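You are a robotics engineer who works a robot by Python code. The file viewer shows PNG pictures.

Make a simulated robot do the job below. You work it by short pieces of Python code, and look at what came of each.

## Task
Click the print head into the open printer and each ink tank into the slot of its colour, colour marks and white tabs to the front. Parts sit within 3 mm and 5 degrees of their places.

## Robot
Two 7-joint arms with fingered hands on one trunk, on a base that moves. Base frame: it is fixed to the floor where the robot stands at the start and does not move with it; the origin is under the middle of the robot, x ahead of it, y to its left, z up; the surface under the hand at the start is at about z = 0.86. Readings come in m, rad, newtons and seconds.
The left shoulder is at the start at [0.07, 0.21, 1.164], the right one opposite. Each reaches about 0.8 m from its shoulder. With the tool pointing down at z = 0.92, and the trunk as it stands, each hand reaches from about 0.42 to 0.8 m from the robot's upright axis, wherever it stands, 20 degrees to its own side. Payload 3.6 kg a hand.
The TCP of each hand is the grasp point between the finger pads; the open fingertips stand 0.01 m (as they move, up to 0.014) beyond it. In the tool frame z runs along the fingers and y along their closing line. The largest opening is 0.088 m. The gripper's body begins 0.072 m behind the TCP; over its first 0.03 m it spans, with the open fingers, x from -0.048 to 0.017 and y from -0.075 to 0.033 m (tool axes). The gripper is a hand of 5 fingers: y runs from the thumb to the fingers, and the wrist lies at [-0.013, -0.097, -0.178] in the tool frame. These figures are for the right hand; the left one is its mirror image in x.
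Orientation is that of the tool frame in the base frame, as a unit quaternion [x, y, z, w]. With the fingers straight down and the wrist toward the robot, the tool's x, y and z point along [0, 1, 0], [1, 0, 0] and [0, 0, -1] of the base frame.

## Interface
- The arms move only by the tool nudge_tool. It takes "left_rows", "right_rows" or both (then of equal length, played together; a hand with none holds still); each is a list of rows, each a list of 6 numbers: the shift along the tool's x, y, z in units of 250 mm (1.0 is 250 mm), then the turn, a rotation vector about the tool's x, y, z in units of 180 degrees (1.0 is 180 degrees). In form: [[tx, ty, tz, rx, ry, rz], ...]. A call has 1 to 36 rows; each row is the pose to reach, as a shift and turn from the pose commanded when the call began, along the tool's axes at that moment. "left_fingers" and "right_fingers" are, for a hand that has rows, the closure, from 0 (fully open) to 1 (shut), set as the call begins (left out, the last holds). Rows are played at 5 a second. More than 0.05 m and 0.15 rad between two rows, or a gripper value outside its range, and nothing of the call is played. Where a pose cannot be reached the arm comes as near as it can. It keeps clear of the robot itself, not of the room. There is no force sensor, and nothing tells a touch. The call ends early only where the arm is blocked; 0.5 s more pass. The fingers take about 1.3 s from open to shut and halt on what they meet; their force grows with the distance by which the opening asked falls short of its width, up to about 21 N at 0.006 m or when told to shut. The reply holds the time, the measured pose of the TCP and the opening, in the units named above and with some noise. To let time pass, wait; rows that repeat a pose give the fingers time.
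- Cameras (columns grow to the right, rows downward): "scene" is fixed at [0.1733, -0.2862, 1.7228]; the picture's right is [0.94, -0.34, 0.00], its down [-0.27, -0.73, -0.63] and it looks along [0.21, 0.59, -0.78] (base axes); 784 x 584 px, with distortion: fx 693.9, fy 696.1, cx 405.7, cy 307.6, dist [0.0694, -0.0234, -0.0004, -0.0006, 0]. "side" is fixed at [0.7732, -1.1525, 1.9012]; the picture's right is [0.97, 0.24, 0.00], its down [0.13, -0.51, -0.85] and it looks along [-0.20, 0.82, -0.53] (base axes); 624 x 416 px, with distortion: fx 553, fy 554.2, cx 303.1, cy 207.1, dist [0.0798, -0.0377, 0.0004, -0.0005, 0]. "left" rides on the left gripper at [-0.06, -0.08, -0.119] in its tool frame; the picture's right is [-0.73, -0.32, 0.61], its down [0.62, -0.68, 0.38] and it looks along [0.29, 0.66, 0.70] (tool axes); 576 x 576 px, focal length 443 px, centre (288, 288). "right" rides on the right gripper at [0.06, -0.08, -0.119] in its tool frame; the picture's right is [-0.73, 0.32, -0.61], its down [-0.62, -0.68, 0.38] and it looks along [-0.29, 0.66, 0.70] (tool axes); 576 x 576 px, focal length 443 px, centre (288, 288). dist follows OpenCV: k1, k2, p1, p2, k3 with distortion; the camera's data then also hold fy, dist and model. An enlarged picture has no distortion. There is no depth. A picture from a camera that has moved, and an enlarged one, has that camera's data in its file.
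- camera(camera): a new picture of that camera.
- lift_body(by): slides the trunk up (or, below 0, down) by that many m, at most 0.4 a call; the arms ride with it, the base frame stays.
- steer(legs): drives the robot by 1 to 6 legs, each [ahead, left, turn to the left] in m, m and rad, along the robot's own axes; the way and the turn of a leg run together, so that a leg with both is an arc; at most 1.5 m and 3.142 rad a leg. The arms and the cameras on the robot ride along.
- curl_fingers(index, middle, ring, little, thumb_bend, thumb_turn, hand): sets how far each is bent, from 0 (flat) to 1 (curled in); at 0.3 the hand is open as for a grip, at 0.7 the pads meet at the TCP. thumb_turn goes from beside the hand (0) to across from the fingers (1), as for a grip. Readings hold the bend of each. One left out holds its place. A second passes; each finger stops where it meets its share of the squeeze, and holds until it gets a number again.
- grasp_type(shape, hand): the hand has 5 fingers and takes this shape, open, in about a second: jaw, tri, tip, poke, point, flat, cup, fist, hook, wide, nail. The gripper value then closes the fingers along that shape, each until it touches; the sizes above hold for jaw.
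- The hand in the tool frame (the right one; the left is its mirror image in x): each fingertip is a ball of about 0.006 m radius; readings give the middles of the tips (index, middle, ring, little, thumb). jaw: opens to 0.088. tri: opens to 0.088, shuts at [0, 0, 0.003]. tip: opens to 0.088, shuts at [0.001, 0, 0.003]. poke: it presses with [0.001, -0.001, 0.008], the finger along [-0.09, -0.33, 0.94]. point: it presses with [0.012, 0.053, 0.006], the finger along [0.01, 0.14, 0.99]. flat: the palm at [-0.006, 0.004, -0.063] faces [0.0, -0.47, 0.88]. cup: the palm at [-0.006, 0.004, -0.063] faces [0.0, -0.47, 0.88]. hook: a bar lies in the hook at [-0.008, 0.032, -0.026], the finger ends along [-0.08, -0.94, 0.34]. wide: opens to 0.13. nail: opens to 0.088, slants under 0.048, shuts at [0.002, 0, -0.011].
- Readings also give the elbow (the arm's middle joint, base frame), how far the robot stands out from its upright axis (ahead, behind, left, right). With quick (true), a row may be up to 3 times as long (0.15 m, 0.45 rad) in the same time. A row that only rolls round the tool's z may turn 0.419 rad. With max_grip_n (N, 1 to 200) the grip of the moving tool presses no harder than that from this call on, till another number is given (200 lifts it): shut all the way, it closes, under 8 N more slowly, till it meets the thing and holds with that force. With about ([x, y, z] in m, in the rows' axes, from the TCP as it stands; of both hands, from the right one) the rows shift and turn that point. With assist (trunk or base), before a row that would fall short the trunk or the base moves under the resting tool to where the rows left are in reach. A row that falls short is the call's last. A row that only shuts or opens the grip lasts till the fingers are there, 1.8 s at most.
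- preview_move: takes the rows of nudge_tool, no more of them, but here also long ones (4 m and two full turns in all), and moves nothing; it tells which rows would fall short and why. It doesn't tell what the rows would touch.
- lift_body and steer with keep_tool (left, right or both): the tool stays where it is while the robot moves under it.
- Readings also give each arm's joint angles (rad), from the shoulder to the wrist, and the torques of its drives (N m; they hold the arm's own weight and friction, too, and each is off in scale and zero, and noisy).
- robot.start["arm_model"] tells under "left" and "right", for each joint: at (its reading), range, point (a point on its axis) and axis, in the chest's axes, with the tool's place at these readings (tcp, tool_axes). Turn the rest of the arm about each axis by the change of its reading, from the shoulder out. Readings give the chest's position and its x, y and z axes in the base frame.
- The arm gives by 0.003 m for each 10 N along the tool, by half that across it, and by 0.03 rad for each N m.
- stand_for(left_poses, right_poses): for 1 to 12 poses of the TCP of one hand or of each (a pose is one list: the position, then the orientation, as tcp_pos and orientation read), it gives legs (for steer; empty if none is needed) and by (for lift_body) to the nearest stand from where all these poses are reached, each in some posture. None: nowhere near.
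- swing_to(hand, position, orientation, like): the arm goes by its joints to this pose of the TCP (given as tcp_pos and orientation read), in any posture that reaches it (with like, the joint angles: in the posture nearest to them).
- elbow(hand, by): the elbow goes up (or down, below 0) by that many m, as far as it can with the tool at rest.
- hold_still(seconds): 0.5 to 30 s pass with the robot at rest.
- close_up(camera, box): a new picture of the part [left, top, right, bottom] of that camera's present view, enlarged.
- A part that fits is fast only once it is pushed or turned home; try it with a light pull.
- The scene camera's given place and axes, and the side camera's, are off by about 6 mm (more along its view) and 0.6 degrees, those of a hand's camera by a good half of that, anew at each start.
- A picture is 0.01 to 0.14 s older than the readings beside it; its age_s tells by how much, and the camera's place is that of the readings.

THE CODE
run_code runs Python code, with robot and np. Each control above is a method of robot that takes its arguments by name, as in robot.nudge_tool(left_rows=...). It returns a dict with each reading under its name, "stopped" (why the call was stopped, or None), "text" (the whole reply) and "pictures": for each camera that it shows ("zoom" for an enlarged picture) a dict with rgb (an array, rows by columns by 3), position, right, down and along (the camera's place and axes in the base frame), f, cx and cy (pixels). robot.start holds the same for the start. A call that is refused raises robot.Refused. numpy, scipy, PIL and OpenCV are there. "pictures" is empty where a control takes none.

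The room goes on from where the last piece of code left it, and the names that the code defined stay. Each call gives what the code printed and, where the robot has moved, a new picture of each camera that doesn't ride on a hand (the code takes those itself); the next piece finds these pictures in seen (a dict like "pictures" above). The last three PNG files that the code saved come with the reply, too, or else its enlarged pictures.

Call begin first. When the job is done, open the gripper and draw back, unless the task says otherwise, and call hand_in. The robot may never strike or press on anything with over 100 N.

Request:
begin()

```text
The code runs in /workdir/runs/start0.
time_s: 0.0
left_tcp_pos: [0.4197, 0.3954, 1.235]
left_orientation: [0.706, 0.708, -0.001, 0.0]
left_gripper_width: 0.0874
left_shape: jaw
left_bend: [0.3, 0.3, 0.3, 0.3, 0.3, 0.97]
left_fingertips: [[-0.0049, 0.0492, 0.0025], [0.0087, 0.05, 0.0034], [0.0226, 0.05, 0.0002], [0.036, 0.0477, -0.0167], [0.0001, -0.0505, 0.0016]]
left_joint angles: [0.246, 1.974, 0.291, 1.862, 1.892, -1.339, 0.394]
left_joint torques: [5.08, 10.1, 4.69, -1.82, -0.24, 0.65, 0.03]
left_elbow: [0.0684, 0.4884, 1.2946]
right_tcp_pos: [0.5684, -0.0365, 1.2503]
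right_orientation: [0.707, 0.708, -0.002, 0.0]
right_gripper_width: 0.0876
right_shape: jaw
right_bend: [0.3, 0.3, 0.3, 0.3, 0.3, 0.97]
right_fingertips: [[0.0045, 0.0486, 0.0016], [-0.0086, 0.05, 0.0026], [-0.0233, 0.0499, -0.0002], [-0.0361, 0.0472, -0.0161], [-0.0002, -0.0502, 0.0004]]
right_joint angles: [2.288, 0.318, -1.772, 1.346, 1.677, -1.41, 1.012]
right_joint torques: [12.14, -1.17, 3.54, -3.47, -0.43, 0.55, 0.1]
right_elbow: [0.3007, -0.2778, 1.3591]
trunk travel left (down, up): [-0.7, 0.24]
robot x, y, heading: [-0.0012, 0.0005, 0.003]
stands out: [0.631, 0.267, 0.564, 0.349]
chest position: [0.0029, 0.0014, 1.163]
chest axes: [[1.0, 0.0, -0.0022], [0.0, 1.0, -0.0013], [0.0022, 0.0013, 1.0]]
at 0 s; pictures: scene, side
```

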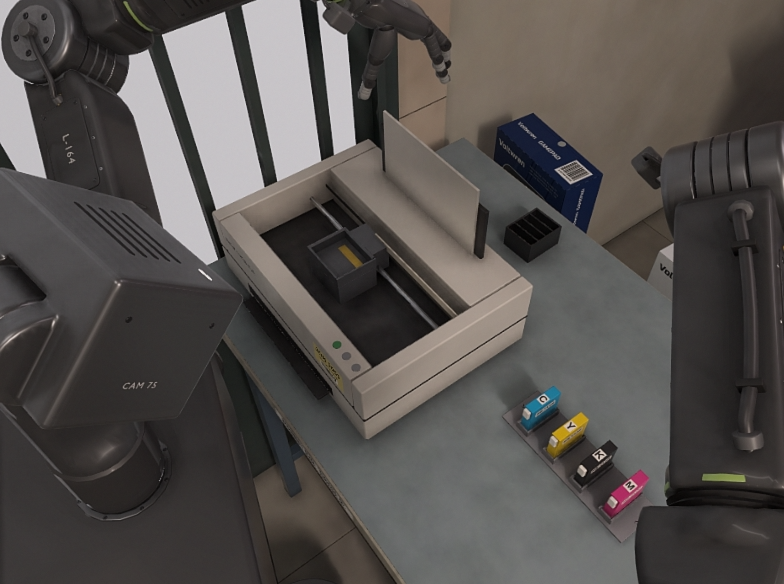

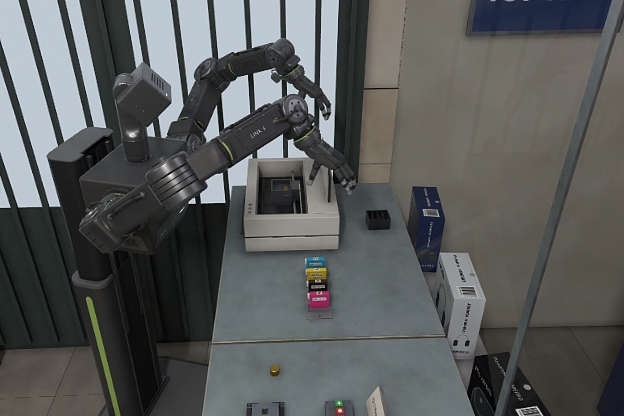

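```python
import cv2, json
from PIL import Image
print(robot.start.keys())
print(robot.start['arm_model'])
def save(p,name):
    Image.fromarray(p['rgb']).save(name)
r=robot.close_up(camera='scene',box=[290,190,410,310]); print(r['text']); z1=r['pictures']['zoom']; save(z1,'a.png')
r=robot.close_up(camera='scene',box=[480,190,580,280]); z2=r['pictures']['zoom']; save(z2,'b.png')
r=robot.close_up(camera='scene',box=[490,370,670,550]); z3=r['pictures']['zoom']; save(z3,'c.png')
print({k:v for k,v in z1.items() if k!='rgb'}, z1['rgb'].shape)
```

```text
dict_keys(['stopped', 'text', 'time_s', 'left_tcp_pos', 'left_orientation', 'left_gripper_width', 'left_shape', 'left_bend', 'left_fingertips', 'left_joint angles', 'left_joint torques', 'left_elbow', 'right_tcp_pos', 'right_orientation', 'right_gripper_width', 'right_shape', 'right_bend', 'right_fingertips', 'right_joint angles', 'right_joint torques', 'right_elbow', 'trunk travel left (down, up)', 'robot x, y, heading', 'stands out', 'chest position', 'chest axes', 'pictures', 'arm_model'])
{'left': {'at': [0.24574, 1.97327, 0.29112, 1.86244, 1.89176, -1.33937, 0.39375], 'range': [[-1.15192, 2.96706], [-0.40143, 2.56563], [-2.56563, 2.56563], [0.03491, 2.51327], [-2.86234, 2.86234], [-1.41372, 1.41372], [-3.00197, 3.00197]], 'point': [[0.0674, 0.1409, 0.0005], [0.0674, 0.2088, 0.0006], [0.0585, 0.2934, 0.0356], [0.063, 0.4876, 0.1317], [0.1473, 0.4776, 0.1801], [0.3166, 0.4038, 0.2515], [0.3498, 0.4038, 0.2077]], 'axis': [[0.0, -1.0, -0.0013], [0.9694, -0.0003, 0.2455], [0.0962, -0.9196, -0.381], [0.4946, 0.3763, -0.7834], [-0.855, 0.3727, -0.3608], [-0.3043, -0.9236, -0.2331], [-0.605, -0.0016, 0.7962]], 'slides': [False, False, False, False, False, False, False], 'tcp': [0.4142, 0.3915, 0.0741], 'tool_axes': [[-0.0013,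 1.0, 0.001], [1.0, 0.0013, 0.004], [0.004, 0.001, -1.0]]}, 'right': {'at': [2.28778, 0.318, -1.77221, 1.34547, 1.67709, -1.41092, 1.01247], 'range': [[-1.15192, 2.96706], [-0.40143, 2.56563], [-2.56563, 2.56563], [0.03491, 2.51327], [-2.86234, 2.86234], [-1.41372, 1.41372], [-3.00197, 3.00197]], 'point': [[0.0674, -0.1439, 0.0001], [0.0674, -0.2118, 0.0], [0.1332, -0.2406, 0.0576], [0.2972, -0.2809, 0.1934], [0.3629, -0.2178, 0.2286], [0.4644, -0.052, 0.2663], [0.4977, -0.052, 0.2225]], 'axis': [[0.0, -1.0, -0.0013], [0.6587, 0.001, -0.7524], [0.7147, -0.3135, 0.6253], [-0.5983, 0.1891, 0.7786], [0.5128, 0.8371, 0.1908], [0.6756, -0.5305, 0.5119], [0.6045, 0.0013, -0.7966]], 'slides': [False, False, False, False, False, False, False], 'tcp': [0.5619, -0.0391, 0.0889], 'tool_axes': [[0.0, 1.0, 0.0017], [1.0, 0.0, 0.0034], [0.0034, 0.0017, -1.0]]}}
4.90 times; it has an f, cx and cy of its own
{'position': array([ 0.1733, -0.2862,  1.7228]), 'right': array([ 0.9396, -0.3423,  0.    ]), 'down': array([-0.2668, -0.7324, -0.6265]), 'along': array([ 0.2144,  0.5886, -0.7794]), 'f': 3399.2, 'cx': 664.2, 'cy': 572.8, 'age_s': 0.104} (585, 784, 3)
at 0 s; pictures: a.png, b.png, c.png
```

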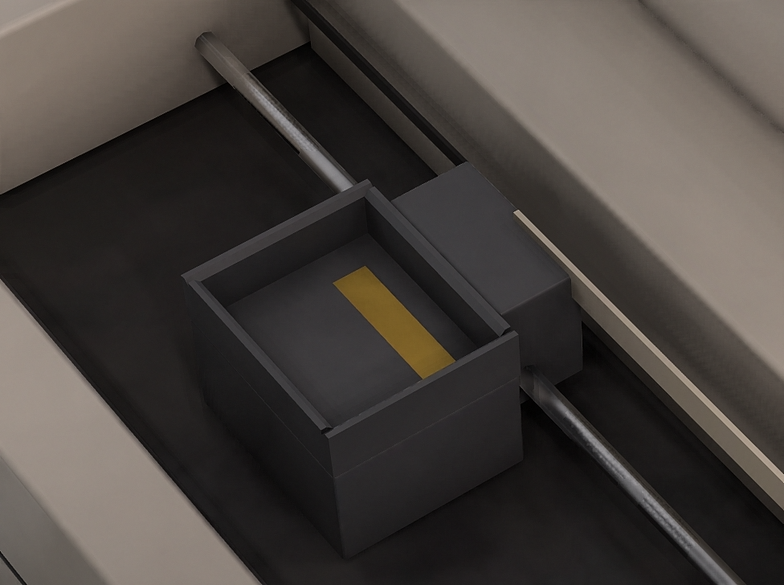

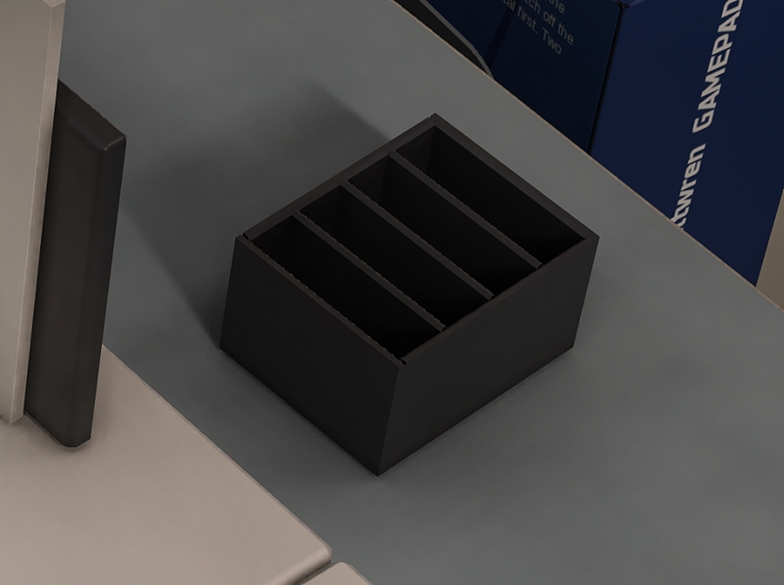

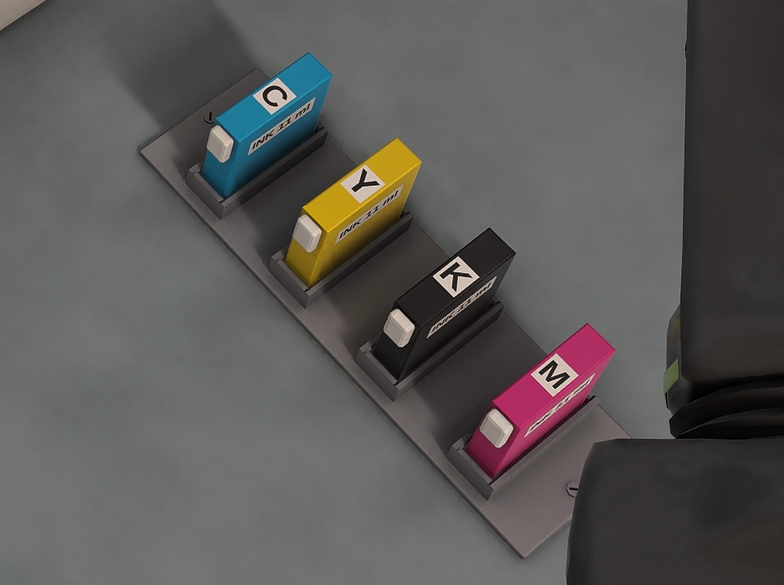

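```python
r=robot.camera(camera='left'); L0=r['pictures']['left']; save(L0,'a.png')
r=robot.camera(camera='right'); R0=r['pictures']['right']; save(R0,'b.png')
r=robot.close_up(camera='side',box=[230,140,410,330]); z4=r['pictures']['zoom']; save(z4,'c.png')
print({k:v for k,v in L0.items() if k!='rgb'})
print({k:v for k,v in R0.items() if k!='rgb'})
print({k:v for k,v in robot.start['pictures']['scene'].items() if k!='rgb'})
```

```text
{'position': array([0.3407, 0.3335, 1.3553]), 'right': array([-0.3228, -0.7274, -0.6055]), 'down': array([-0.6806,  0.623 , -0.3856]), 'along': array([ 0.6578,  0.2876, -0.6962]), 'f': 443.4, 'cx': 288.0, 'cy': 288.0, 'age_s': 0.039}
{'position': array([0.488 , 0.0238, 1.3698]), 'right': array([ 0.3223, -0.7266,  0.6067]), 'down': array([-0.6828, -0.6224, -0.3827]), 'along': array([ 0.6557, -0.2909, -0.6968]), 'f': 443.4, 'cx': 288.0, 'cy': 288.0, 'age_s': 0.041}
{'position': array([ 0.1733, -0.2862,  1.7228]), 'right': array([ 0.9396, -0.3423,  0.    ]), 'down': array([-0.2668, -0.7324, -0.6265]), 'along': array([ 0.2144,  0.5886, -0.7794]), 'f': 693.9, 'cx': 405.7, 'cy': 307.6, 'fy': 696.1, 'dist': array([ 0.0694, -0.0234, -0.0004, -0.0006,  0.    ]), 'model': 'radial', 'age_s': 0.104}
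at 0 s; pictures: a.png, b.png, c.png
```

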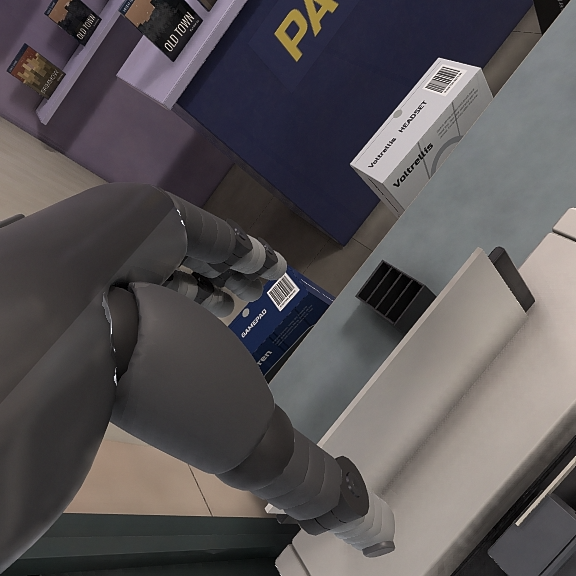

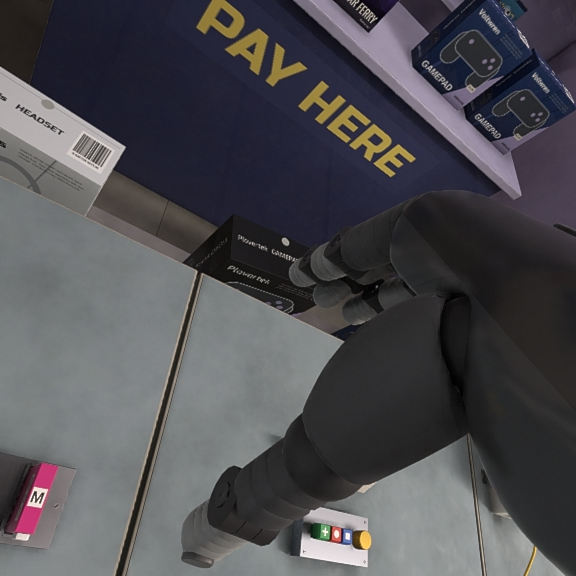

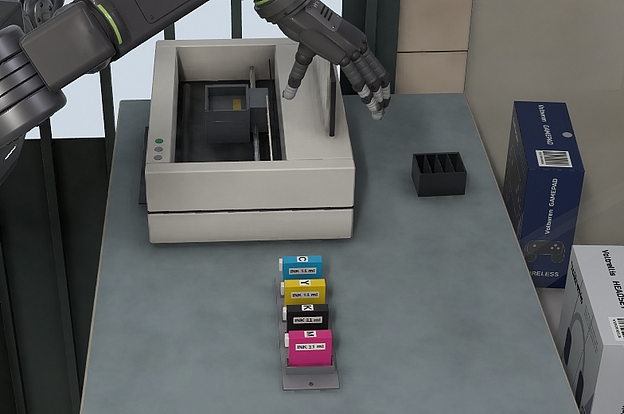

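```python
from scipy.spatial.transform import Rotation as Rot
def ray(p,u,v):
    if 'dist' in p:
        K=np.array([[p['f'],0,p['cx']],[0,p['fy'],p['cy']],[0,0,1]])
        x,y=cv2.undistortPoints(np.array([[[u,v]]],float),K,np.array(p['dist']))[0,0]
    else:
        x=(u-p['cx'])/p['f']; y=(v-p['cy'])/p['f']
    d=x*np.array(p['right'])+y*np.array(p['down'])+np.array(p['along'])
    return np.array(p['position']),d/np.linalg.norm(d)
def onz(p,u,v,z):
    o,d=ray(p,u,v); return o+d*(z-o[2])/d[2]
def tri(*obs):
    A=np.zeros((3,3));b=np.zeros(3);rs=[]
    for p,u,v in obs:
        o,d=ray(p,u,v);M=np.eye(3)-np.outer(d,d);A+=M;b+=M@o;rs.append((o,M))
    X=np.linalg.solve(A,b)
    return X,[float(np.linalg.norm(M@(X-o))) for o,M in rs]
def proj(p,X):
    d=np.array(X)-np.array(p['position'])
    z=d@np.array(p['along']);x=d@np.array(p['right'])/z;y=d@np.array(p['down'])/z
    if 'dist' in p:
        k1,k2,p1,p2,k3=p['dist'];r2=x*x+y*y;s=1+k1*r2+k2*r2*r2+k3*r2**3
        x,y=x*s+2*p1*x*y+p2*(r2+2*x*x),y*s+p1*(r2+2*y*y)+2*p2*x*y
        return np.array([p['f']*x+p['cx'],p['fy']*y+p['cy']])
    return np.array([p['f']*x+p['cx'],p['f']*y+p['cy']])
np.set_printoptions(precision=4,suppress=True,linewidth=150)
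def gam(img,g=0.6):
    return (255*(img/255.)**g).astype(np.uint8)
def saveg(p,name,g=0.6):
    Image.fromarray(gam(p['rgb'],g)).save(name)
r=robot.close_up(camera='side',box=[345,195,415,242]); z5=r['pictures']['zoom']; saveg(z5,'a.png'); print(r['text'])
r=robot.close_up(camera='side',box=[240,165,320,218]); z6=r['pictures']['zoom']; saveg(z6,'b.png'); print(r['text'])
r=robot.close_up(camera='side',box=[265,250,370,320]); z7=r['pictures']['zoom']; saveg(z7,'c.png',0.8); print(r['text'])
```

```text
8.83 times; it has an f, cx and cy of its own
7.81 times; it has an f, cx and cy of its own
5.95 times; it has an f, cx and cy of its own
at 0 s; pictures: a.png, b.png, c.png
```

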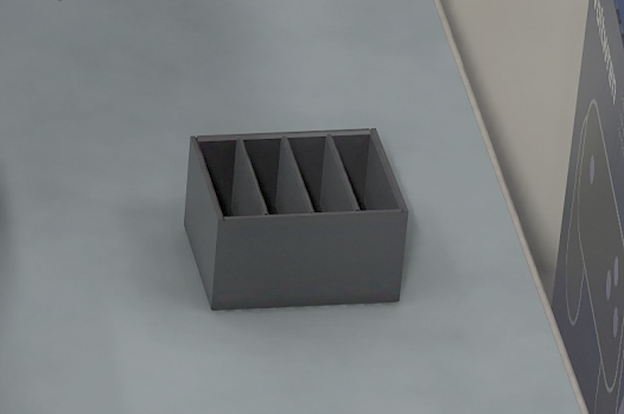

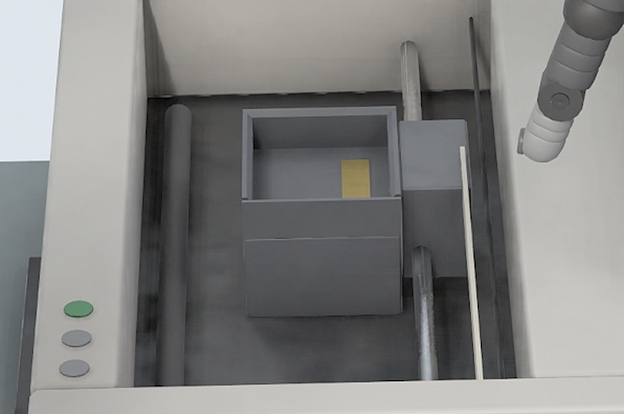

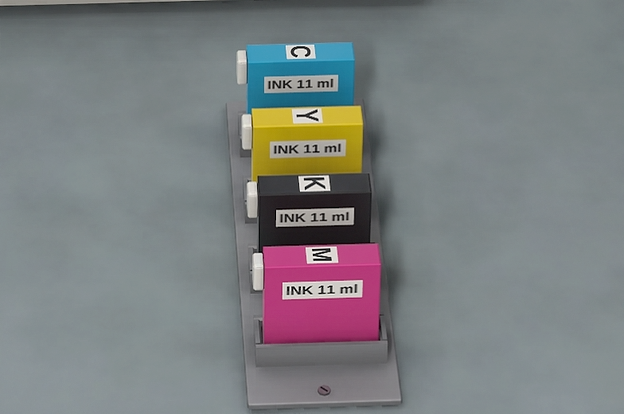

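```python
print('head top')
for n,a,b in [('-x+y',(236,236),(190,136)),('+x+y',(436,114),(376,128)),('+x-y',(599,236),(408,211)),('-x-y',(400,366),(219,219))]:
    print(n,*tri((z2,*a),(z5,*b)))
print('head bottom')
for n,a,b in [('+x-y',(573,347),(400,301)),('-x-y',(378,475),(212,310)),('-x+y',(220,347),(184,225))]:
    print(n,*tri((z2,*a),(z5,*b)))
print('carr top')
for n,a,b in [('-x+y',(181,276),(243,109)),('+x+y',(368,180),(396,106)),('+x-y',(518,335),(402,197)),('-x-y',(329,437),(242,201))]:
    print(n,*tri((z1,*a),(z6,*b)))
print('carr mid/bottom')
for n,a,b in [('-x-y',(335,477),(244,240)),('+x-y',(520,375),(402,236)),('-x-y',(346,558),(247,317)),('+x-y',(523,460),(402,314))]:
    print(n,*tri((z1,*a),(z6,*b)))
print('gold',tri((z1,333,283),(z6,342,160)),tri((z1,365,266),(z6,368,159)))
print('tanks')
for n,a,b in [('C+x+y',(310,52),(352,41)),('C+x-y',(333,75),(354,60)),('C-x-y',(238,142),(248,62)),('Y+x+y',(398,138),(361,105)),('Y+x-y',(422,163),(363,124)),('Y-x-y',(326,232),(252,126)),('K+x+y',(490,227),(369,172)),('K+x-y',(515,253),(371,193)),('K-x-y',(418,325),(258,196)),('M+x+y',(588,323),(379,242)),('M+x-y',(615,350),(381,264)),('M-x-y',(516,426),(264,267))]:
    print(n,*tri((z3,*a),(z7,*b)))
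```

```text
head top
-x+y [0.6052 0.4237 0.9124] [0.005738210559305359, 0.005738210559305138]
+x+y [0.6729 0.4467 0.9122] [0.005656069545122907, 0.0056560695451228216]
+x-y [0.6912 0.3926 0.9118] [0.005930894319720077, 0.005930894319720062]
-x-y [0.6239 0.3692 0.9121] [0.005587886625813275, 0.005587886625813216]
head bottom
+x-y [0.6917 0.3929 0.8713] [0.005981212330449449, 0.005981212330449277]
-x-y [0.6242 0.3697 0.8714] [0.005997071155160201, 0.005997071155160088]
-x+y [0.6055 0.4237 0.872 ] [0.005910735649636523, 0.005910735649636484]
carr top
-x+y [0.2762 0.4194 0.9893] [0.0037171804479687602, 0.0037171804479689844]
+x+y [0.34   0.4386 0.9893] [0.003973136962628427, 0.00397313696262829]
+x-y [0.3628 0.3626 0.9892] [0.003653620309233988, 0.003653620309233962]
-x-y [0.2991 0.3427 0.9898] [0.0040625006747743615, 0.004062500674774501]
carr mid/bottom
-x-y [0.2994 0.3435 0.9706] [0.004458864165823722, 0.004458864165823529]
+x-y [0.3628 0.3635 0.9701] [0.00423669197069265, 0.0042366919706925904]
-x-y [0.2997 0.3439 0.9324] [0.004783703082751668, 0.004783703082751753]
+x-y [0.3624 0.3638 0.931 ] [0.004348741152756962, 0.004348741152757062]
gold (array([0.3212, 0.4179, 0.9711]), [0.004090941662294895, 0.004090941662294858]) (array([0.3322, 0.4207, 0.9717]), [0.004208486404436738, 0.004208486404436851])
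tanks
C+x+y [0.5276 0.114  0.9306] [0.005237797879145411, 0.00523779787914551]
C+x-y [0.5316 0.1014 0.9293] [0.005548805207913541, 0.005548805207913356]
C-x-y [0.4819 0.0871 0.929 ] [0.005112186903867608, 0.005112186903867282]
Y+x+y [0.5421 0.0666 0.9299] [0.005130590193100703, 0.00513059019310094]
Y+x-y [0.5458 0.0537 0.929 ] [0.005147059427182823, 0.005147059427182802]
Y-x-y [0.4956 0.0394 0.9293] [0.005373014985549239, 0.005373014985549433]
K+x+y [0.5561 0.0195 0.9294] [0.005446896695879678, 0.005446896695879625]
K+x-y [0.5599 0.0068 0.928 ] [0.005664208551702963, 0.005664208551702944]
K-x-y [ 0.5101 -0.0068  0.9274] [0.005960307556845101, 0.005960307556845013]
M+x+y [ 0.5704 -0.028   0.9292] [0.005117313074515502, 0.005117313074515577]
M+x-y [ 0.5742 -0.0408  0.9281] [0.005456340548579287, 0.0054563405485792416]
M-x-y [ 0.524  -0.0542  0.9273] [0.005815995725012961, 0.005815995725013026]
at 0 s; pictures: none, as the robot has not moved
```

```python
S0=robot.start['pictures']['scene']; D0=robot.start['pictures']['side']
print('printer top corners')
print('-x-y',tri((S0,359,391),(z4,147,178)))
print('+x-y',tri((S0,533,285),(z4,355,174)))
print('-x+y',tri((S0,213,212),(z4,156,41)))
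print('bottom -x-y',tri((S0,367,440),(z4,150,243)))
print('bottom +x-y',tri((S0,522,340),(z4,351,238)))
print('table far corner',tri((S0,463,138),(z4,463,92)))
print('block',tri((z1,467,163),(z6,466,120)),tri((z1,570,280),(z6,468,187)))
print('lid top', tri((S0,384,110),(L0,266,510)), tri((S0,479,191),(L0,479,248)))
for uv in [(215,255),(265,183),(330,155),(380,138)]:
    print(onz(S0,*uv,0.87))
AM=robot.start['arm_model']
def fk(hand,q,chest=None,caxes=None,full=False):
    m=AM[hand]; R=np.eye(3); t=np.zeros(3); pts=[]
    for i in range(7):
        p=np.array(m['point'][i]); a=np.array(m['axis'][i])
        pts.append(R@p+t)
        Ri=Rot.from_rotvec(a/np.linalg.norm(a)*(q[i]-m['at'][i])).as_matrix()
        t=t+R@(p-Ri@p); R=R@Ri
    P=R@np.array(m['tcp'])+t; Rt=R@np.array(m['tool_axes']).T
    if chest is not None:
        C=np.eye(3) if caxes is None else np.array(caxes).T
        P=C@P+chest; Rt=C@Rt; pts=[C@p+chest for p in pts]
    return (P,Rt,np.array(pts)) if full else (P,Rt)
s=robot.start
print(fk('left',s['left_joint angles'],np.array(s['chest position']),s['chest axes'],True))
def Rdown(yaw,tilt=0,roll=0):
    a=np.radians(yaw); y=np.array([np.cos(a),np.sin(a),0]); z=np.array([0,0,-1.]); x=np.cross(y,z)
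    R=np.c_[x,y,z]
    return R@Rot.from_euler('xy',[tilt,roll],degrees=True).as_matrix()
def quat(R): return Rot.from_matrix(R).as_quat().tolist()
print(quat(Rdown(0)))
def pose(p,R): return list(map(float,p))+quat(R)
for name,ps in [('head pick -71',[pose([0.648,0.408,0.90],Rdown(-71)),pose([0.648,0.408,1.0],Rdown(-71))]),
                ('place 17',[pose([0.32,0.39,1.0],Rdown(17)),pose([0.32,0.39,1.08],Rdown(17))]),
                ('place -73',[pose([0.32,0.39,1.0],Rdown(-73)),pose([0.32,0.39,1.08],Rdown(-73))]),
                ('tank 17',[pose([0.505,0.1,0.92],Rdown(17)),pose([0.55,-0.04,0.92],Rdown(17))]),
                ('tank -73',[pose([0.505,0.1,0.92],Rdown(-73)),pose([0.55,-0.04,0.92],Rdown(-73))])]:
    r=robot.stand_for(left_poses=ps); print(name,r['text'])
for name,ps in [('R place 17',[pose([0.32,0.39,1.0],Rdown(17)),pose([0.32,0.39,1.08],Rdown(17))]),
                ('R place 107',[pose([0.32,0.39,1.0],Rdown(107)),pose([0.32,0.39,1.08],Rdown(107))]),
                ('R tank 17',[pose([0.505,0.1,0.92],Rdown(17)),pose([0.55,-0.04,0.92],Rdown(17))]),
                ('R tank 107',[pose([0.505,0.1,0.92],Rdown(107)),pose([0.55,-0.04,0.92],Rdown(107))])]:
    r=robot.stand_for(right_poses=ps); print(name,r['text'])
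```

```text
printer top corners
-x-y (array([0.2719, 0.1627, 0.9815]), [0.006626233648114873, 0.00662623364811473])
+x-y (array([0.5493, 0.2388, 0.9862]), [0.008334097375391224, 0.008334097375391179])
-x+y (array([0.162 , 0.5234, 1.0003]), [0.0044810504886577205, 0.004481050488657585])
bottom -x-y (array([0.274 , 0.1499, 0.8786]), [0.005498363679641719, 0.005498363679641727])
bottom +x-y (array([0.546 , 0.2308, 0.877 ]), [0.0035936257362344944, 0.0035936257362345204])
table far corner (array([0.6528, 0.709 , 0.8707]), [0.005169753122202276, 0.005169753122202263])
block (array([0.3714, 0.438 , 0.9867]), [0.0037825464292893956, 0.003782546429289452]) (array([0.3859, 0.3824, 0.9856]), [0.002972930470048782, 0.002972930470048846])
lid top (array([0.4245, 0.4926, 1.1404]), [0.000510308737265242, 0.0005103087372654259]) (array([0.4895, 0.3129, 1.1226]), [0.002016064883641922, 0.0020160648836418894])
[0.1474 0.5721 0.87  ]
[0.2658 0.72   0.87  ]
[0.3997 0.7563 0.87  ]
[0.5056 0.7724 0.87  ]
(array([0.4173, 0.3931, 1.236 ]), array([[-0.0019,  1.    ,  0.0024],
       [ 1.    ,  0.0019, -0.0003],
       [-0.0003,  0.0024, -1.    ]]), array([[0.0703, 0.1423, 1.1632],
       [0.0703, 0.2102, 1.1632],
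       [0.0615, 0.2948, 1.1981],
       [0.0661, 0.4891, 1.2941],
       [0.1505, 0.4792, 1.3424],
       [0.32  , 0.4055, 1.4135],
       [0.3531, 0.4055, 1.3697]]))
[0.7071067811865475, 0.7071067811865475, 0.0, 0.0]
head pick -71 legs: [[0.15, 0.15, 0.0]]
by: 0.1
place 17 legs: []
by: -0.1
place -73 legs: []
by: 0.0
tank 17 legs: []
by: 0.0
tank -73 legs: [[0.0, -0.075, 0.0]]
by: 0.0
R place 17 legs: [[-0.075, 0.15, 0.0]]
by: 0.0
R place 107 legs: [[0.0, 0.15, 0.0]]
by: 0.0
R tank 17 legs: []
by: 0.0
R tank 107 legs: [[0.075, 0.0, 0.0]]
by: 0.0
at 0 s; pictures: scene, side
```

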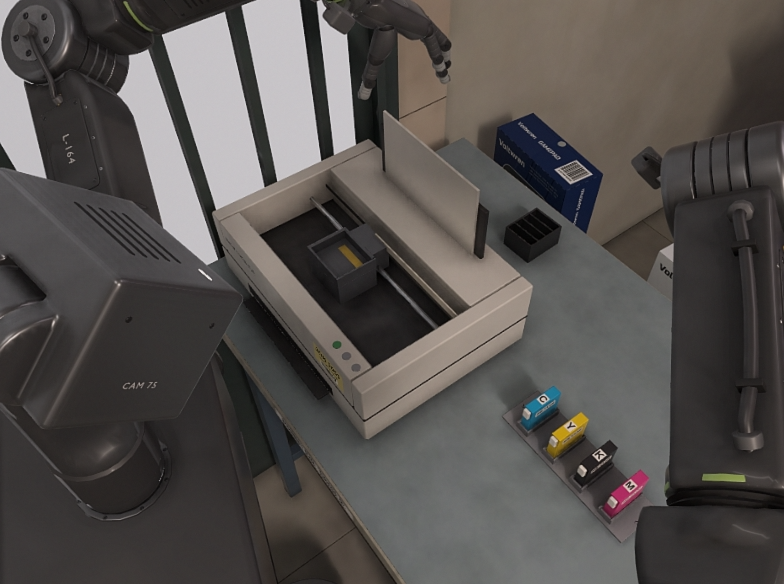

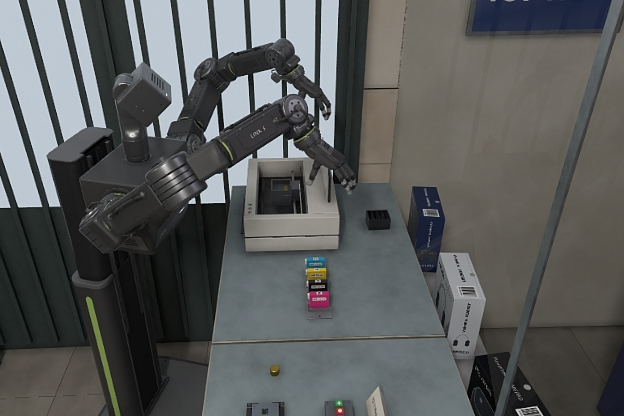

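```python
print(tri((S0,400,118),(D0,362,163)), tri((S0,446,97),(D0,393,163)))
print(tri((S0,400,118),(D0,363,89)), tri((S0,446,97),(D0,399,89)))
from scipy.optimize import least_squares
def jac(hand,q):
    m=AM[hand]; R=np.eye(3); t=np.zeros(3); pts=[];axs=[]
    for i in range(7):
        p=np.array(m['point'][i]); a=np.array(m['axis'][i]); a=a/np.linalg.norm(a)
        pts.append(R@p+t); axs.append(R@a)
        th=q[i]-m['at'][i]; K=np.array([[0,-a[2],a[1]],[a[2],0,-a[0]],[-a[1],a[0],0]])
        Ri=np.eye(3)+np.sin(th)*K+(1-np.cos(th))*K@K
        t=t+R@(p-Ri@p); R=R@Ri
    P=R@np.array(m['tcp'])+t; Rt=R@np.array(m['tool_axes']).T
    pts=np.array(pts);axs=np.array(axs)
    J=np.vstack([np.cross(axs,P-pts).T,axs.T])
    return P,Rt,J,pts
def ik(hand,P,R,q0,chest,head=0,it=80):
    C=Rot.from_euler('z',head).as_matrix()
    P=C.T@(np.array(P)-chest);R=C.T@R
    lo,hi=np.array(AM[hand]['range']).T; q=np.array(q0,float)
    for k in range(it):
        p,r,J,pts=jac(hand,q)
        e=np.r_[P-p,0.3*Rot.from_matrix(R@r.T).as_rotvec()]
        if np.linalg.norm(e)<2e-4: break
        J=J.copy();J[3:]*=0.3
        for _ in range(3):
            dq=J.T@np.linalg.solve(J@J.T+1e-4*np.eye(6),e)
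            b=((q<=lo+1e-6)&(dq<0))|((q>=hi-1e-6)&(dq>0))
            if not b.any():break
            J[:,b]=0
        dq*=min(1,0.4/(np.abs(dq).max()+1e-9)); q=np.clip(q+dq,lo,hi)
    return q,np.linalg.norm(e),pts@C.T+chest
rng=np.random.default_rng(0)
def iks(hand,P,R,chest,head=0,n=12):
    lo,hi=np.array(AM[hand]['range']).T; out=[]
    for i in range(n):
        q0=np.clip(np.array(AM[hand]['at'])+rng.normal(0,0.7,7)*(i>0),lo,hi)
        q,e,pts=ik(hand,P,R,q0,chest,head)
        if e<1e-3: out.append((np.min(np.minimum(q-lo,hi-q)),q,pts[3],pts[5]))
    out.sort(key=lambda a:-a[0]); return out
for dz in [-0.1,0,0.1]:
  ch=np.array([0.003,0.001,1.163+dz])
  for name,P,R in [('pick-71',[0.648,0.408,0.90],Rdown(-71)),('pick19',[0.648,0.408,0.90],Rdown(19)),('pick109',[0.648,0.408,0.90],Rdown(109)),('pl17',[0.32,0.39,1.0],Rdown(17)),('pl107',[0.32,0.39,1.0],Rdown(107)),('pl-73',[0.32,0.39,1.0],Rdown(-73)),('t17',[0.55,-0.04,0.92],Rdown(17)),('t-73',[0.55,-0.04,0.92],Rdown(-73))]:
    o=iks('left',P,R,ch,n=8); print(dz,name,len(o),*(o[0] if o else []))
```

```text
(array([0.5395, 0.7533, 0.9153]), [0.004424716843730736, 0.004424716843730567]) (array([0.6536, 0.8015, 0.9041]), [0.003332145692818693, 0.0033321456928185507])
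(array([0.4948, 0.4902, 1.2194]), [0.09750583264060252, 0.09750583264060281]) (array([0.5979, 0.566 , 1.1904]), [0.10768589587560498, 0.10768589587560487])
-0.1 pick-71 0
-0.1 pick19 7 0.2914382564673579 [ 1.539   0.9764 -1.4764  1.2828  1.1282 -1.1223  0.7182] [0.2662 0.4477 1.0608] [0.5523 0.3884 1.0778]
-0.1 pick109 0
-0.1 pl17 6 0.04082575268823874 [ 0.6697  2.4761 -0.6075  2.4724  1.741  -0.7046  0.8006] [-0.0548  0.412   1.2595] [0.2237 0.3737 1.1778]
-0.1 pl107 0
-0.1 pl-73 5 0.1332000878864239 [ 0.6183  2.0818 -0.5944  1.9701  2.6063 -1.2805 -1.305 ] [0.011  0.4852 1.1884] [0.3035 0.4865 1.1776]
-0.1 t17 0
-0.1 t-73 1 0.049919623406557534 [ 1.27    0.2724 -1.001   1.4336  1.358  -1.3638 -0.2601] [0.3637 0.2688 0.9898] [0.5337 0.0564 1.0977]
0 pick-71 0
0 pick19 8 0.10445991664103715 [ 0.7743  0.6078 -0.2795  1.2383  0.4504 -1.3093  0.3515] [0.27   0.3786 1.0005] [0.5522 0.3883 1.0778]
0 pick109 0
0 pl17 0
0 pl107 6 0.07373522298051927 [-0.2699  2.4319 -0.035   2.3701  1.6915 -1.34    2.7514] [0.1597 0.4102 1.3799] [0.3365 0.2936 1.1778]
0 pl-73 5 0.3350739433765071 [ 0.6834  1.976  -0.8926  2.0431  2.4457 -1.0786 -1.3834] [0.0211 0.5005 1.2529] [0.3036 0.4865 1.1777]
0 t17 0
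0 t-73 1 0.20904287600709015 [ 1.1023  0.2906 -1.0708  1.4149  1.2699 -1.2047 -0.3419] [0.3457 0.2734 1.0407] [0.5337 0.0564 1.0977]
0.1 pick-71 0
0.1 pick19 4 0.6556202740612627 [ 1.1106  0.8389 -1.397   1.0523  0.9191 -0.7581  0.8053] [0.2756 0.4189 1.1683] [0.5523 0.3883 1.0778]
0.1 pick109 0
0.1 pl17 7 0.0 [ 0.8388  1.9523 -1.3986  2.5133  0.5429 -0.8068  1.4143] [0.0084 0.5051 1.326 ] [0.224  0.374  1.1777]
0.1 pl107 7 0.014772891168878921 [-0.693   2.2206  0.1211  2.3225  1.3775 -1.3922  2.9872] [0.2126 0.4518 1.3907] [0.3365 0.2937 1.1777]
0.1 pl-73 8 0.4999352386503787 [ 0.8151  1.8198 -1.2489  2.0018  2.2826 -0.9138 -1.4545] [0.041  0.5138 1.304 ] [0.3037 0.4865 1.1777]
0.1 t17 2 0.24542717941385095 [ 1.5941 -0.0244 -2.1686  1.3989  1.0082 -1.1683  2.0163] [0.3768 0.1783 1.2549] [ 0.4537 -0.0564  1.0978]
0.1 t-73 2 0.39005900982155395 [ 0.9699  0.2629 -1.1421  1.2741  1.2305 -1.0237 -0.4777] [0.3276 0.2641 1.1028] [0.5337 0.0564 1.0977]
at 0 s; pictures: none, as the robot has not moved
```

```python
r=robot.close_up(camera='side',box=[0,120,330,416]); zb=r['pictures']['zoom']; saveg(zb,'a.png',0.6)
r=robot.close_up(camera='scene',box=[100,280,500,584]); zc=r['pictures']['zoom']; saveg(zc,'b.png',0.6)
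r=robot.close_up(camera='scene',box=[330,80,580,300]); zd=r['pictures']['zoom']; saveg(zd,'c.png',0.9)
A=np.radians(17); U=np.array([np.cos(A),np.sin(A),0]); V=np.array([-np.sin(A),np.cos(A),0]); Z=np.array([0,0,1.])
def uvz(p): p=np.array(p); return np.array([p@U,p@V,p[2]])
def xyz(u,v,z): return u*U+v*V+z*Z
print(uvz(onz(S0,292,493,0)), uvz(onz(S0,402,582,0.87)), uvz(onz(S0,225,340,0.87)), uvz(onz(D0,211,343,0.87)),uvz(onz(D0,443,337,0.87)))
```

```text
[0.3062 0.4657 0.    ] [ 0.2401 -0.1076  0.87  ] [0.2387 0.3374 0.87  ] [ 0.2262 -0.3099  0.87  ] [ 0.814  -0.3205  0.87  ]
at 0 s; pictures: a.png, b.png, c.png
```

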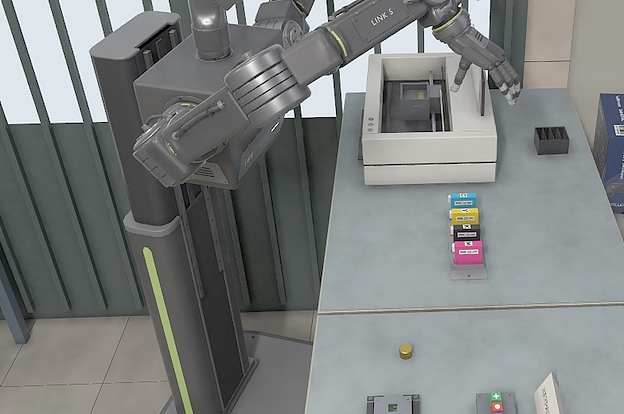

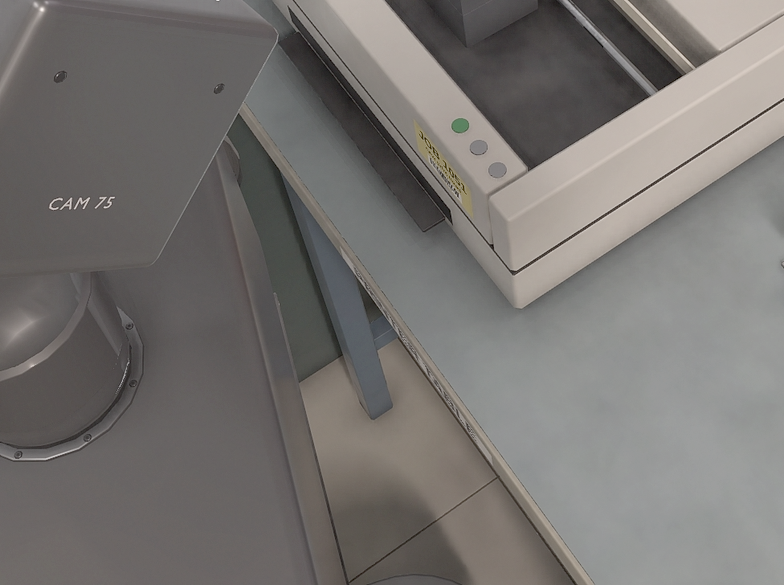

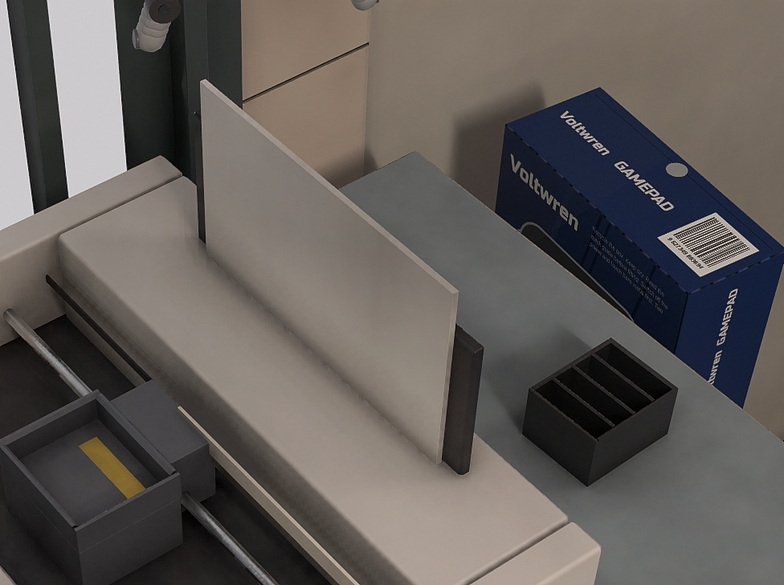

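```python
print(uvz(onz(zc,400,575,0.2)),uvz(onz(zb,250,335,0.2)),uvz(onz(zb,310,342,0.2)), uvz(onz(zb,236,188,1.0)))
print('paper', uvz(tri((zd,457,291),(zb,484,60))[0]), tri((zd,457,291),(zb,484,60))[1], uvz(onz(zd,440,463,0.99)),uvz(onz(zd,205,243,0.99)),uvz(onz(zd,468,472,0.99)))
# boxes in uvz: (lo,hi)
BOX={'paper':([0.545,0.14,0.98],[0.575,0.37,1.145]),'printer':([0.30,0.065,0.86],[0.605,0.46,1.0]),'wall':([-1,0.53,0],[1.5,0.7,2.5]),'table':([0.235,-1,0.8],[0.83,0.49,0.87])}
def dbox(P,b):
    lo,hi=map(np.array,b); return np.linalg.norm(np.maximum(0,np.maximum(lo-P,P-hi)),axis=1)
def clear(pts,P):
    segs=[(pts[1],pts[3],0.06),(pts[3],pts[5],0.05),(pts[5],pts[5]+0.45*(P-pts[5]),0.05)]
    out={}
    for n,b in BOX.items():
        m=9
        for a,c,r in segs:
            X=a+(c-a)*np.linspace(0,1,15)[:,None]; X=np.c_[X@U,X@V,X[:,2]]
            m=min(m,dbox(X,b).min()-r)
        out[n]=round(m,3)
    return out
def best(hand,P,R,chest,head,n=8):
    lo,hi=np.array(AM[hand]['range']).T; out=[]
    for i in range(n):
        q0=np.clip(np.array(AM[hand]['at'])+rng.normal(0,0.6,7)*(i>0),lo,hi)
        q,e,pts=ik(hand,P,R,q0,chest,head,it=40)
        if e<1e-3:
            c=clear(pts,np.array(P)); mg=np.min(np.minimum(q-lo,hi-q))
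            out.append((min(min(c.values()),0.06)+0.05*min(mg,0.4),mg,c,q,pts[3]))
    out.sort(key=lambda a:-a[0]); return out
import time
t=time.time()
for bx,by,hd in [(0.1,0.0,0),(0.15,0,0),(0.2,0,0),(0.1,0.05,0),(0.15,0.05,0),(0.15,0.1,0),(0.15,0.05,-0.3),(0.15,0.05,0.3),(0.15,0.12,0.3)]:
  for dz in [0.1,0.2]:
    o=best('left',[0.648,0.408,0.895],Rdown(-71),np.array([bx,by,1.163+dz]),hd)
    print(bx,by,hd,dz,len(o),*(o[0][1:] if o else []))
print(time.time()-t)
```

```text
[0.2035 0.1924 0.2   ] [-0.0714  0.2749  0.2   ] [0.1026 0.2392 0.2   ] [ 0.0661 -0.1027  1.    ]
paper [0.5646 0.1584 1.1245] [0.0023015357435678587, 0.002301535743567758] [0.5726 0.1659 0.99  ] [0.5773 0.3873 0.99  ] [0.5803 0.1518 0.99  ]
0.1 0.0 0 0.1 4 0.0 {'paper': np.float64(-0.05), 'printer': np.float64(0.048), 'wall': np.float64(0.181), 'table': np.float64(0.073)} [ 0.8416  0.7726 -0.6252  0.7296  1.616  -1.4137 -1.5822] [0.3561 0.4109 1.1276]
0.1 0.0 0 0.2 0
0.15 0 0 0.1 6 0.2351927441404189 {'paper': np.float64(-0.05), 'printer': np.float64(0.062), 'wall': np.float64(0.127), 'table': np.float64(0.073)} [ 0.8036  1.0664 -1.0092  1.0985  1.9934 -1.1785 -1.5016] [0.3506 0.4656 1.1574]
0.15 0 0 0.2 4 0.24321827071619562 {'paper': np.float64(-0.036), 'printer': np.float64(0.08), 'wall': np.float64(0.182), 'table': np.float64(0.073)} [ 0.7295  0.8102 -0.9421  0.6772  1.9569 -1.1705 -1.7799] [0.3828 0.415  1.2052]
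0.2 0 0 0.1 5 0.018597897165067767 {'paper': np.float64(0.064), 'printer': np.float64(0.089), 'wall': np.float64(0.182), 'table': np.float64(0.073)} [1.753  0.3381 2.547  1.3485 1.332  1.236  0.3874] [0.551  0.3259 1.2921]
0.2 0 0 0.2 5 0.0 {'paper': np.float64(0.025), 'printer': np.float64(0.089), 'wall': np.float64(0.158), 'table': np.float64(0.073)} [ 1.1945  1.0223 -2.1272  1.0288  2.8623 -0.8086 -2.0345] [0.4303 0.4578 1.2834]
0.1 0.05 0 0.1 5 0.06326480013801761 {'paper': np.float64(-0.05), 'printer': np.float64(0.041), 'wall': np.float64(0.127), 'table': np.float64(0.073)} [ 0.7428  0.7778 -0.6012  0.9744  1.5837 -1.3505 -1.3968] [0.341  0.4625 1.1109]
0.1 0.05 0 0.2 7 0.0 {'paper': np.float64(-0.017), 'printer': np.float64(0.089), 'wall': np.float64(0.182), 'table': np.float64(0.073)} [ 1.0954  0.6037 -2.0022  0.407   2.8623 -1.0578 -1.9468] [0.4    0.4113 1.231 ]
0.15 0.05 0 0.1 6 0.0 {'paper': np.float64(0.01), 'printer': np.float64(0.089), 'wall': np.float64(0.107), 'table': np.float64(0.073)} [ 1.6772  0.9811 -2.4709  1.2772  2.8623 -0.748  -1.7899] [0.4044 0.5037 1.2613]
0.15 0.05 0 0.2 5 0.23946563235916796 {'paper': np.float64(-0.05), 'printer': np.float64(0.069), 'wall': np.float64(0.136), 'table': np.float64(0.073)} [ 0.5417  0.7643 -0.6184  0.9373  1.6478 -1.1743 -1.5598] [0.3583 0.4591 1.1766]
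0.15 0.1 0 0.1 5 0.29545635246843194 {'paper': np.float64(-0.036), 'printer': np.float64(0.049), 'wall': np.float64(0.042), 'table': np.float64(0.073)} [ 0.6233  0.9798 -0.7823  1.4102  1.7053 -1.1183 -1.1558] [0.3441 0.5522 1.1236]
0.15 0.1 0 0.2 6 0.48901898295364565 {'paper': np.float64(-0.029), 'printer': np.float64(0.082), 'wall': np.float64(0.075), 'table': np.float64(0.073)} [ 0.6875  0.8631 -1.0737  1.1044  1.8884 -0.9247 -1.4327] [0.3673 0.5255 1.2038]
0.15 0.05 -0.3 0.1 8 0.23311284863887316 {'paper': np.float64(0.009), 'printer': np.float64(0.089), 'wall': np.float64(0.099), 'table': np.float64(0.073)} [-0.8497  1.6378  0.1277  1.4552  2.6292 -0.7464 -1.7267] [0.402  0.5107 1.2584]
0.15 0.05 -0.3 0.2 5 0.025851778457950836 {'paper': np.float64(0.033), 'printer': np.float64(0.089), 'wall': np.float64(0.134), 'table': np.float64(0.073)} [ 0.8562  1.3153 -1.7605  1.1562  2.8365 -0.7184 -1.9978] [0.4343 0.4838 1.291 ]
0.15 0.05 0.3 0.1 2 0.40013482505229536 {'paper': np.float64(-0.039), 'printer': np.float64(0.078), 'wall': np.float64(0.115), 'table': np.float64(0.073)} [ 1.366   0.5663 -1.9182  0.9041  2.4622 -0.9905 -1.5892] [0.3649 0.4832 1.199 ]
0.15 0.05 0.3 0.2 0
0.15 0.12 0.3 0.1 5 0.21763828741389557 {'paper': np.float64(-0.049), 'printer': np.float64(0.043), 'wall': np.float64(0.06), 'table': np.float64(0.073)} [ 0.9499  0.5152 -1.0586  1.1159  1.6207 -1.1961 -1.1961] [0.3398 0.5326 1.1133]
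0.15 0.12 0.3 0.2 4 0.02415973048704423 {'paper': np.float64(0.002), 'printer': np.float64(0.089), 'wall': np.float64(0.118), 'table': np.float64(0.073)} [ 1.2455  0.3098 -2.2042  0.7076  2.8382 -0.8101 -1.7905] [0.3975 0.4898 1.2523]
3.5515105724334717
at 0 s; pictures: none, as the robot has not moved
```

```python
def ony(p,u,v,y):
    o,d=ray(p,u,v); return o+d*(y-o[1])/d[1]
print('chest',ony(zb,236,188,-0.14),ony(zb,133,85,-0.14),ony(zb,215,92,-0.14))
ST={'r':robot.start}
def upd(r):
    if 'left_tcp_pos' in r: ST['r']=r
    if r.get('stopped'): print('STOPPED:',r['stopped'])
    return r
def cur(h):
    r=ST['r']; return np.array(r[h+'_tcp_pos']),Rot.from_quat(r[h+'_orientation']).as_matrix()
def ypr(R):
    y=R[:,1]; yaw=np.degrees(np.arctan2(y[1],y[0]))
    e=Rot.from_matrix(Rdown(yaw).T@R).as_euler('xyz',degrees=True)
    return np.array([yaw,e[0],e[1]])
def arm(h):
    r=ST['r']; P,R,pts=fk(h,r[h+'_joint angles'],np.array(r['chest position']),r['chest axes'],True)
    return clear(pts,P),pts
def show(*hs):
    r=ST['r']
    for h in hs or ('left','right'):
        P,R=cur(h); c,pts=arm(h)
        print(h,'uvz',uvz(P),'ypr',ypr(R).round(2),'w',r[h+'_gripper_width'],'elb',uvz(r[h+'_elbow']).round(3),'q',np.round(r[h+'_joint angles'],2),{k:float(v) for k,v in c.items()})
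    print('t',r['time_s'],'base',r['robot x, y, heading'],'chest',r['chest position'])
def mkrows(h,way,step=0.025,rstep=0.1):
    P0,R0=cur(h); rows=[]; Pa,Ra=P0,R0
    for P,R in way:
        P=Pa if P is None else np.array(P); R=Ra if R is None else R
        rv=Rot.from_matrix(Ra.T@R).as_rotvec()
        n=max(1,int(np.ceil(max(np.linalg.norm(P-Pa)/step,np.linalg.norm(rv)/rstep))))
        for i in range(1,n+1):
            s=i/n; Pi=Pa+(P-Pa)*s; Ri=Ra@Rot.from_rotvec(rv*s).as_matrix()
            rows.append(list(R0.T@(Pi-P0)/0.25)+list(Rot.from_matrix(R0.T@Ri).as_rotvec()/np.pi))
        Pa,Ra=P,R
    return [[float(x) for x in r] for r in rows]
def prev(h,way,**k):
    rows=mkrows(h,way,**k); r=robot.preview_move(**{h+'_rows':rows}); print('preview',len(rows),r['text']); return r
def go(h,way,step=0.025,rstep=0.1,f=None,**kw):
    rows=mkrows(h,way,step,rstep)
    if f is not None: kw[h+'_fingers']=f
    r=upd(robot.nudge_tool(**{h+'_rows':rows},**kw)); return r
def rel(h,d,n=1,rv=(0,0,0),f=None,hold=0,**kw):
    # pure relative shift d (u,v,z) and world rotation vector rv (deg about u,v,z)
    P0,R0=cur(h); D=R0.T@xyz(*d)/0.25; W=R0.T@xyz(*np.radians(rv))/np.pi
    rows=[[float(x) for x in np.r_[D*i/n,W*i/n]] for i in range(1,n+1)]; rows+= [rows[-1]]*hold
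    if f is not None: kw[h+'_fingers']=f
    return upd(robot.nudge_tool(**{h+'_rows':rows},**kw))
def cam(c,box=None):
    r=robot.camera(camera=c) if box is None else robot.close_up(camera=c,box=[int(round(b)) for b in box])
    return r['pictures'][c if box is None else 'zoom']
r=upd(robot.lift_body(by=0.1)); print(r['text']); show()
prev('left',[(xyz(0.62,0.28,1.30),Rdown(-50))])
```

```text
chest [ 0.132  -0.14    1.0513] [-0.032  -0.14    1.2428] [ 0.1244 -0.14    1.2503]
time_s: 1.9
left_tcp_pos: [0.4195, 0.3953, 1.3347]
left_orientation: [0.706, 0.708, -0.002, 0.0]
left_gripper_width: 0.0874
left_shape: jaw
left_bend: [0.3, 0.3, 0.3, 0.3, 0.3, 0.97]
left_fingertips: [[-0.0049, 0.0492, 0.0025], [0.0087, 0.05, 0.0034], [0.0226, 0.05, 0.0002], [0.036, 0.0477, -0.0167], [0.0001, -0.0505, 0.0016]]
left_joint angles: [0.246, 1.974, 0.29, 1.859, 1.895, -1.34, 0.391]
left_joint torques: [5.16, 10.63, 4.92, -2.27, -0.18, 0.56, 0.08]
left_elbow: [0.0676, 0.4894, 1.3943]
right_tcp_pos: [0.5679, -0.0358, 1.3497]
right_orientation: [0.707, 0.708, -0.002, -0.001]
right_gripper_width: 0.0876
right_shape: jaw
right_bend: [0.3, 0.3, 0.3, 0.3, 0.3, 0.97]
right_fingertips: [[0.0045, 0.0486, 0.0016], [-0.0086, 0.05, 0.0026], [-0.0233, 0.0499, -0.0002], [-0.0361, 0.0472, -0.0161], [-0.0002, -0.0502, 0.0004]]
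right_joint angles: [2.286, 0.318, -1.77, 1.344, 1.677, -1.414, 1.011]
right_joint torques: [12.62, -0.96, 3.76, -3.43, -0.38, 0.47, 0.09]
right_elbow: [0.2985, -0.2801, 1.4594]
trunk travel left (down, up): [-0.8, 0.14]
robot x, y, heading: [-0.0012, 0.0005, 0.003]
stands out: [0.632, 0.267, 0.564, 0.348]
chest position: [0.0026, 0.0019, 1.262]
chest axes: [[1.0, 0.0, -0.0025], [0.0, 1.0, -0.0014], [0.0025, 0.0014, 1.0]]
left uvz [0.5167 0.2554 1.3347] ypr [ 0.16  0.16 -0.16] w 0.0874 elb [0.208 0.448 1.394] q [ 0.25  1.97  0.29  1.86  1.9  -1.34  0.39] {'paper': 0.248, 'printer': 0.253, 'wall': 0.021, 'table': 0.346}
right uvz [ 0.5326 -0.2003  1.3497] ypr [ 0.08  0.24 -0.08] w 0.0876 elb [ 0.204 -0.355  1.459] q [ 2.29  0.32 -1.77  1.34  1.68 -1.41  1.01] {'paper': 0.404, 'printer': 0.427, 'wall': 0.664, 'table': 0.394}
t 1.9 base [-0.0012, 0.0005, 0.003] chest [0.0026, 0.0019, 1.262]
preview 9 every row is in reach
left fingertips at the last pose, as now bent (base frame): [[0.538, 0.406, 1.3], [0.549, 0.415, 1.299], [0.56, 0.424, 1.302], [0.568, 0.433, 1.318], [0.478, 0.485, 1.301]]
at 2 s; pictures: scene, side
```

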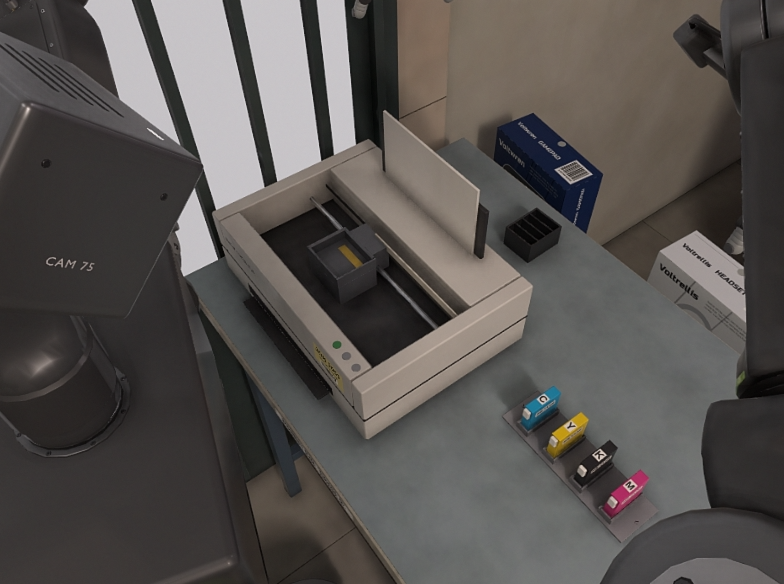

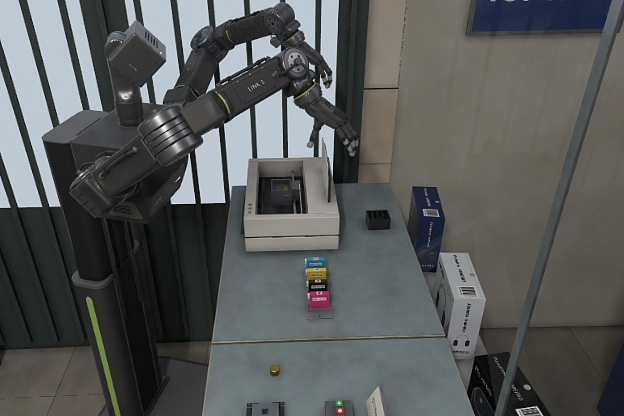

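```python
print('wall foot',uvz(onz(zb,60,318,0)),uvz(onz(zb,290,310,0)), uvz(onz(zc,300,382,0)))
go('left',[(xyz(0.60,0.22,1.32),Rdown(-15))]); show('left')
go('left',[(xyz(0.64,0.26,1.27),Rdown(-55))]); show('left')
L1=cam('left'); save(L1,'a.png')
c=proj(L1,[0.648,0.408,0.89]); print(c)
L1z=cam('left',[c[0]-70,c[1]-70,c[0]+70,c[1]+70]); saveg(L1z,'b.png',0.7)
```

```text
wall foot [-0.7609  0.5715 -0.    ] [-0.0118  0.5663  0.    ] [0.2474 0.563  0.    ]
left uvz [0.5989 0.2178 1.3223] ypr [-14.79   0.09   0.07] w 0.0874 elb [0.264 0.402 1.428] q [-0.23  2.14  0.48  1.55  2.14 -1.12 -0.02] {'paper': 0.226, 'printer': 0.255, 'wall': 0.068, 'table': 0.349}
t 4.2 base [-0.0012, 0.0005, 0.003] chest [0.0034, 0.001, 1.2647]
left uvz [0.6406 0.2604 1.2696] ypr [-55.2   -0.22  -0.07] w 0.0874 elb [0.329 0.368 1.397] q [-0.68  2.18  0.64  1.    2.62 -1.41 -1.13] {'paper': 0.18, 'printer': 0.254, 'wall': 0.099, 'table': 0.347}
t 6.6 base [-0.0012, 0.0005, 0.003] chest [0.004, 0.0018, 1.2634]
[424.213  433.9142]
at 7 s; pictures: scene, side, a.png, b.png
```

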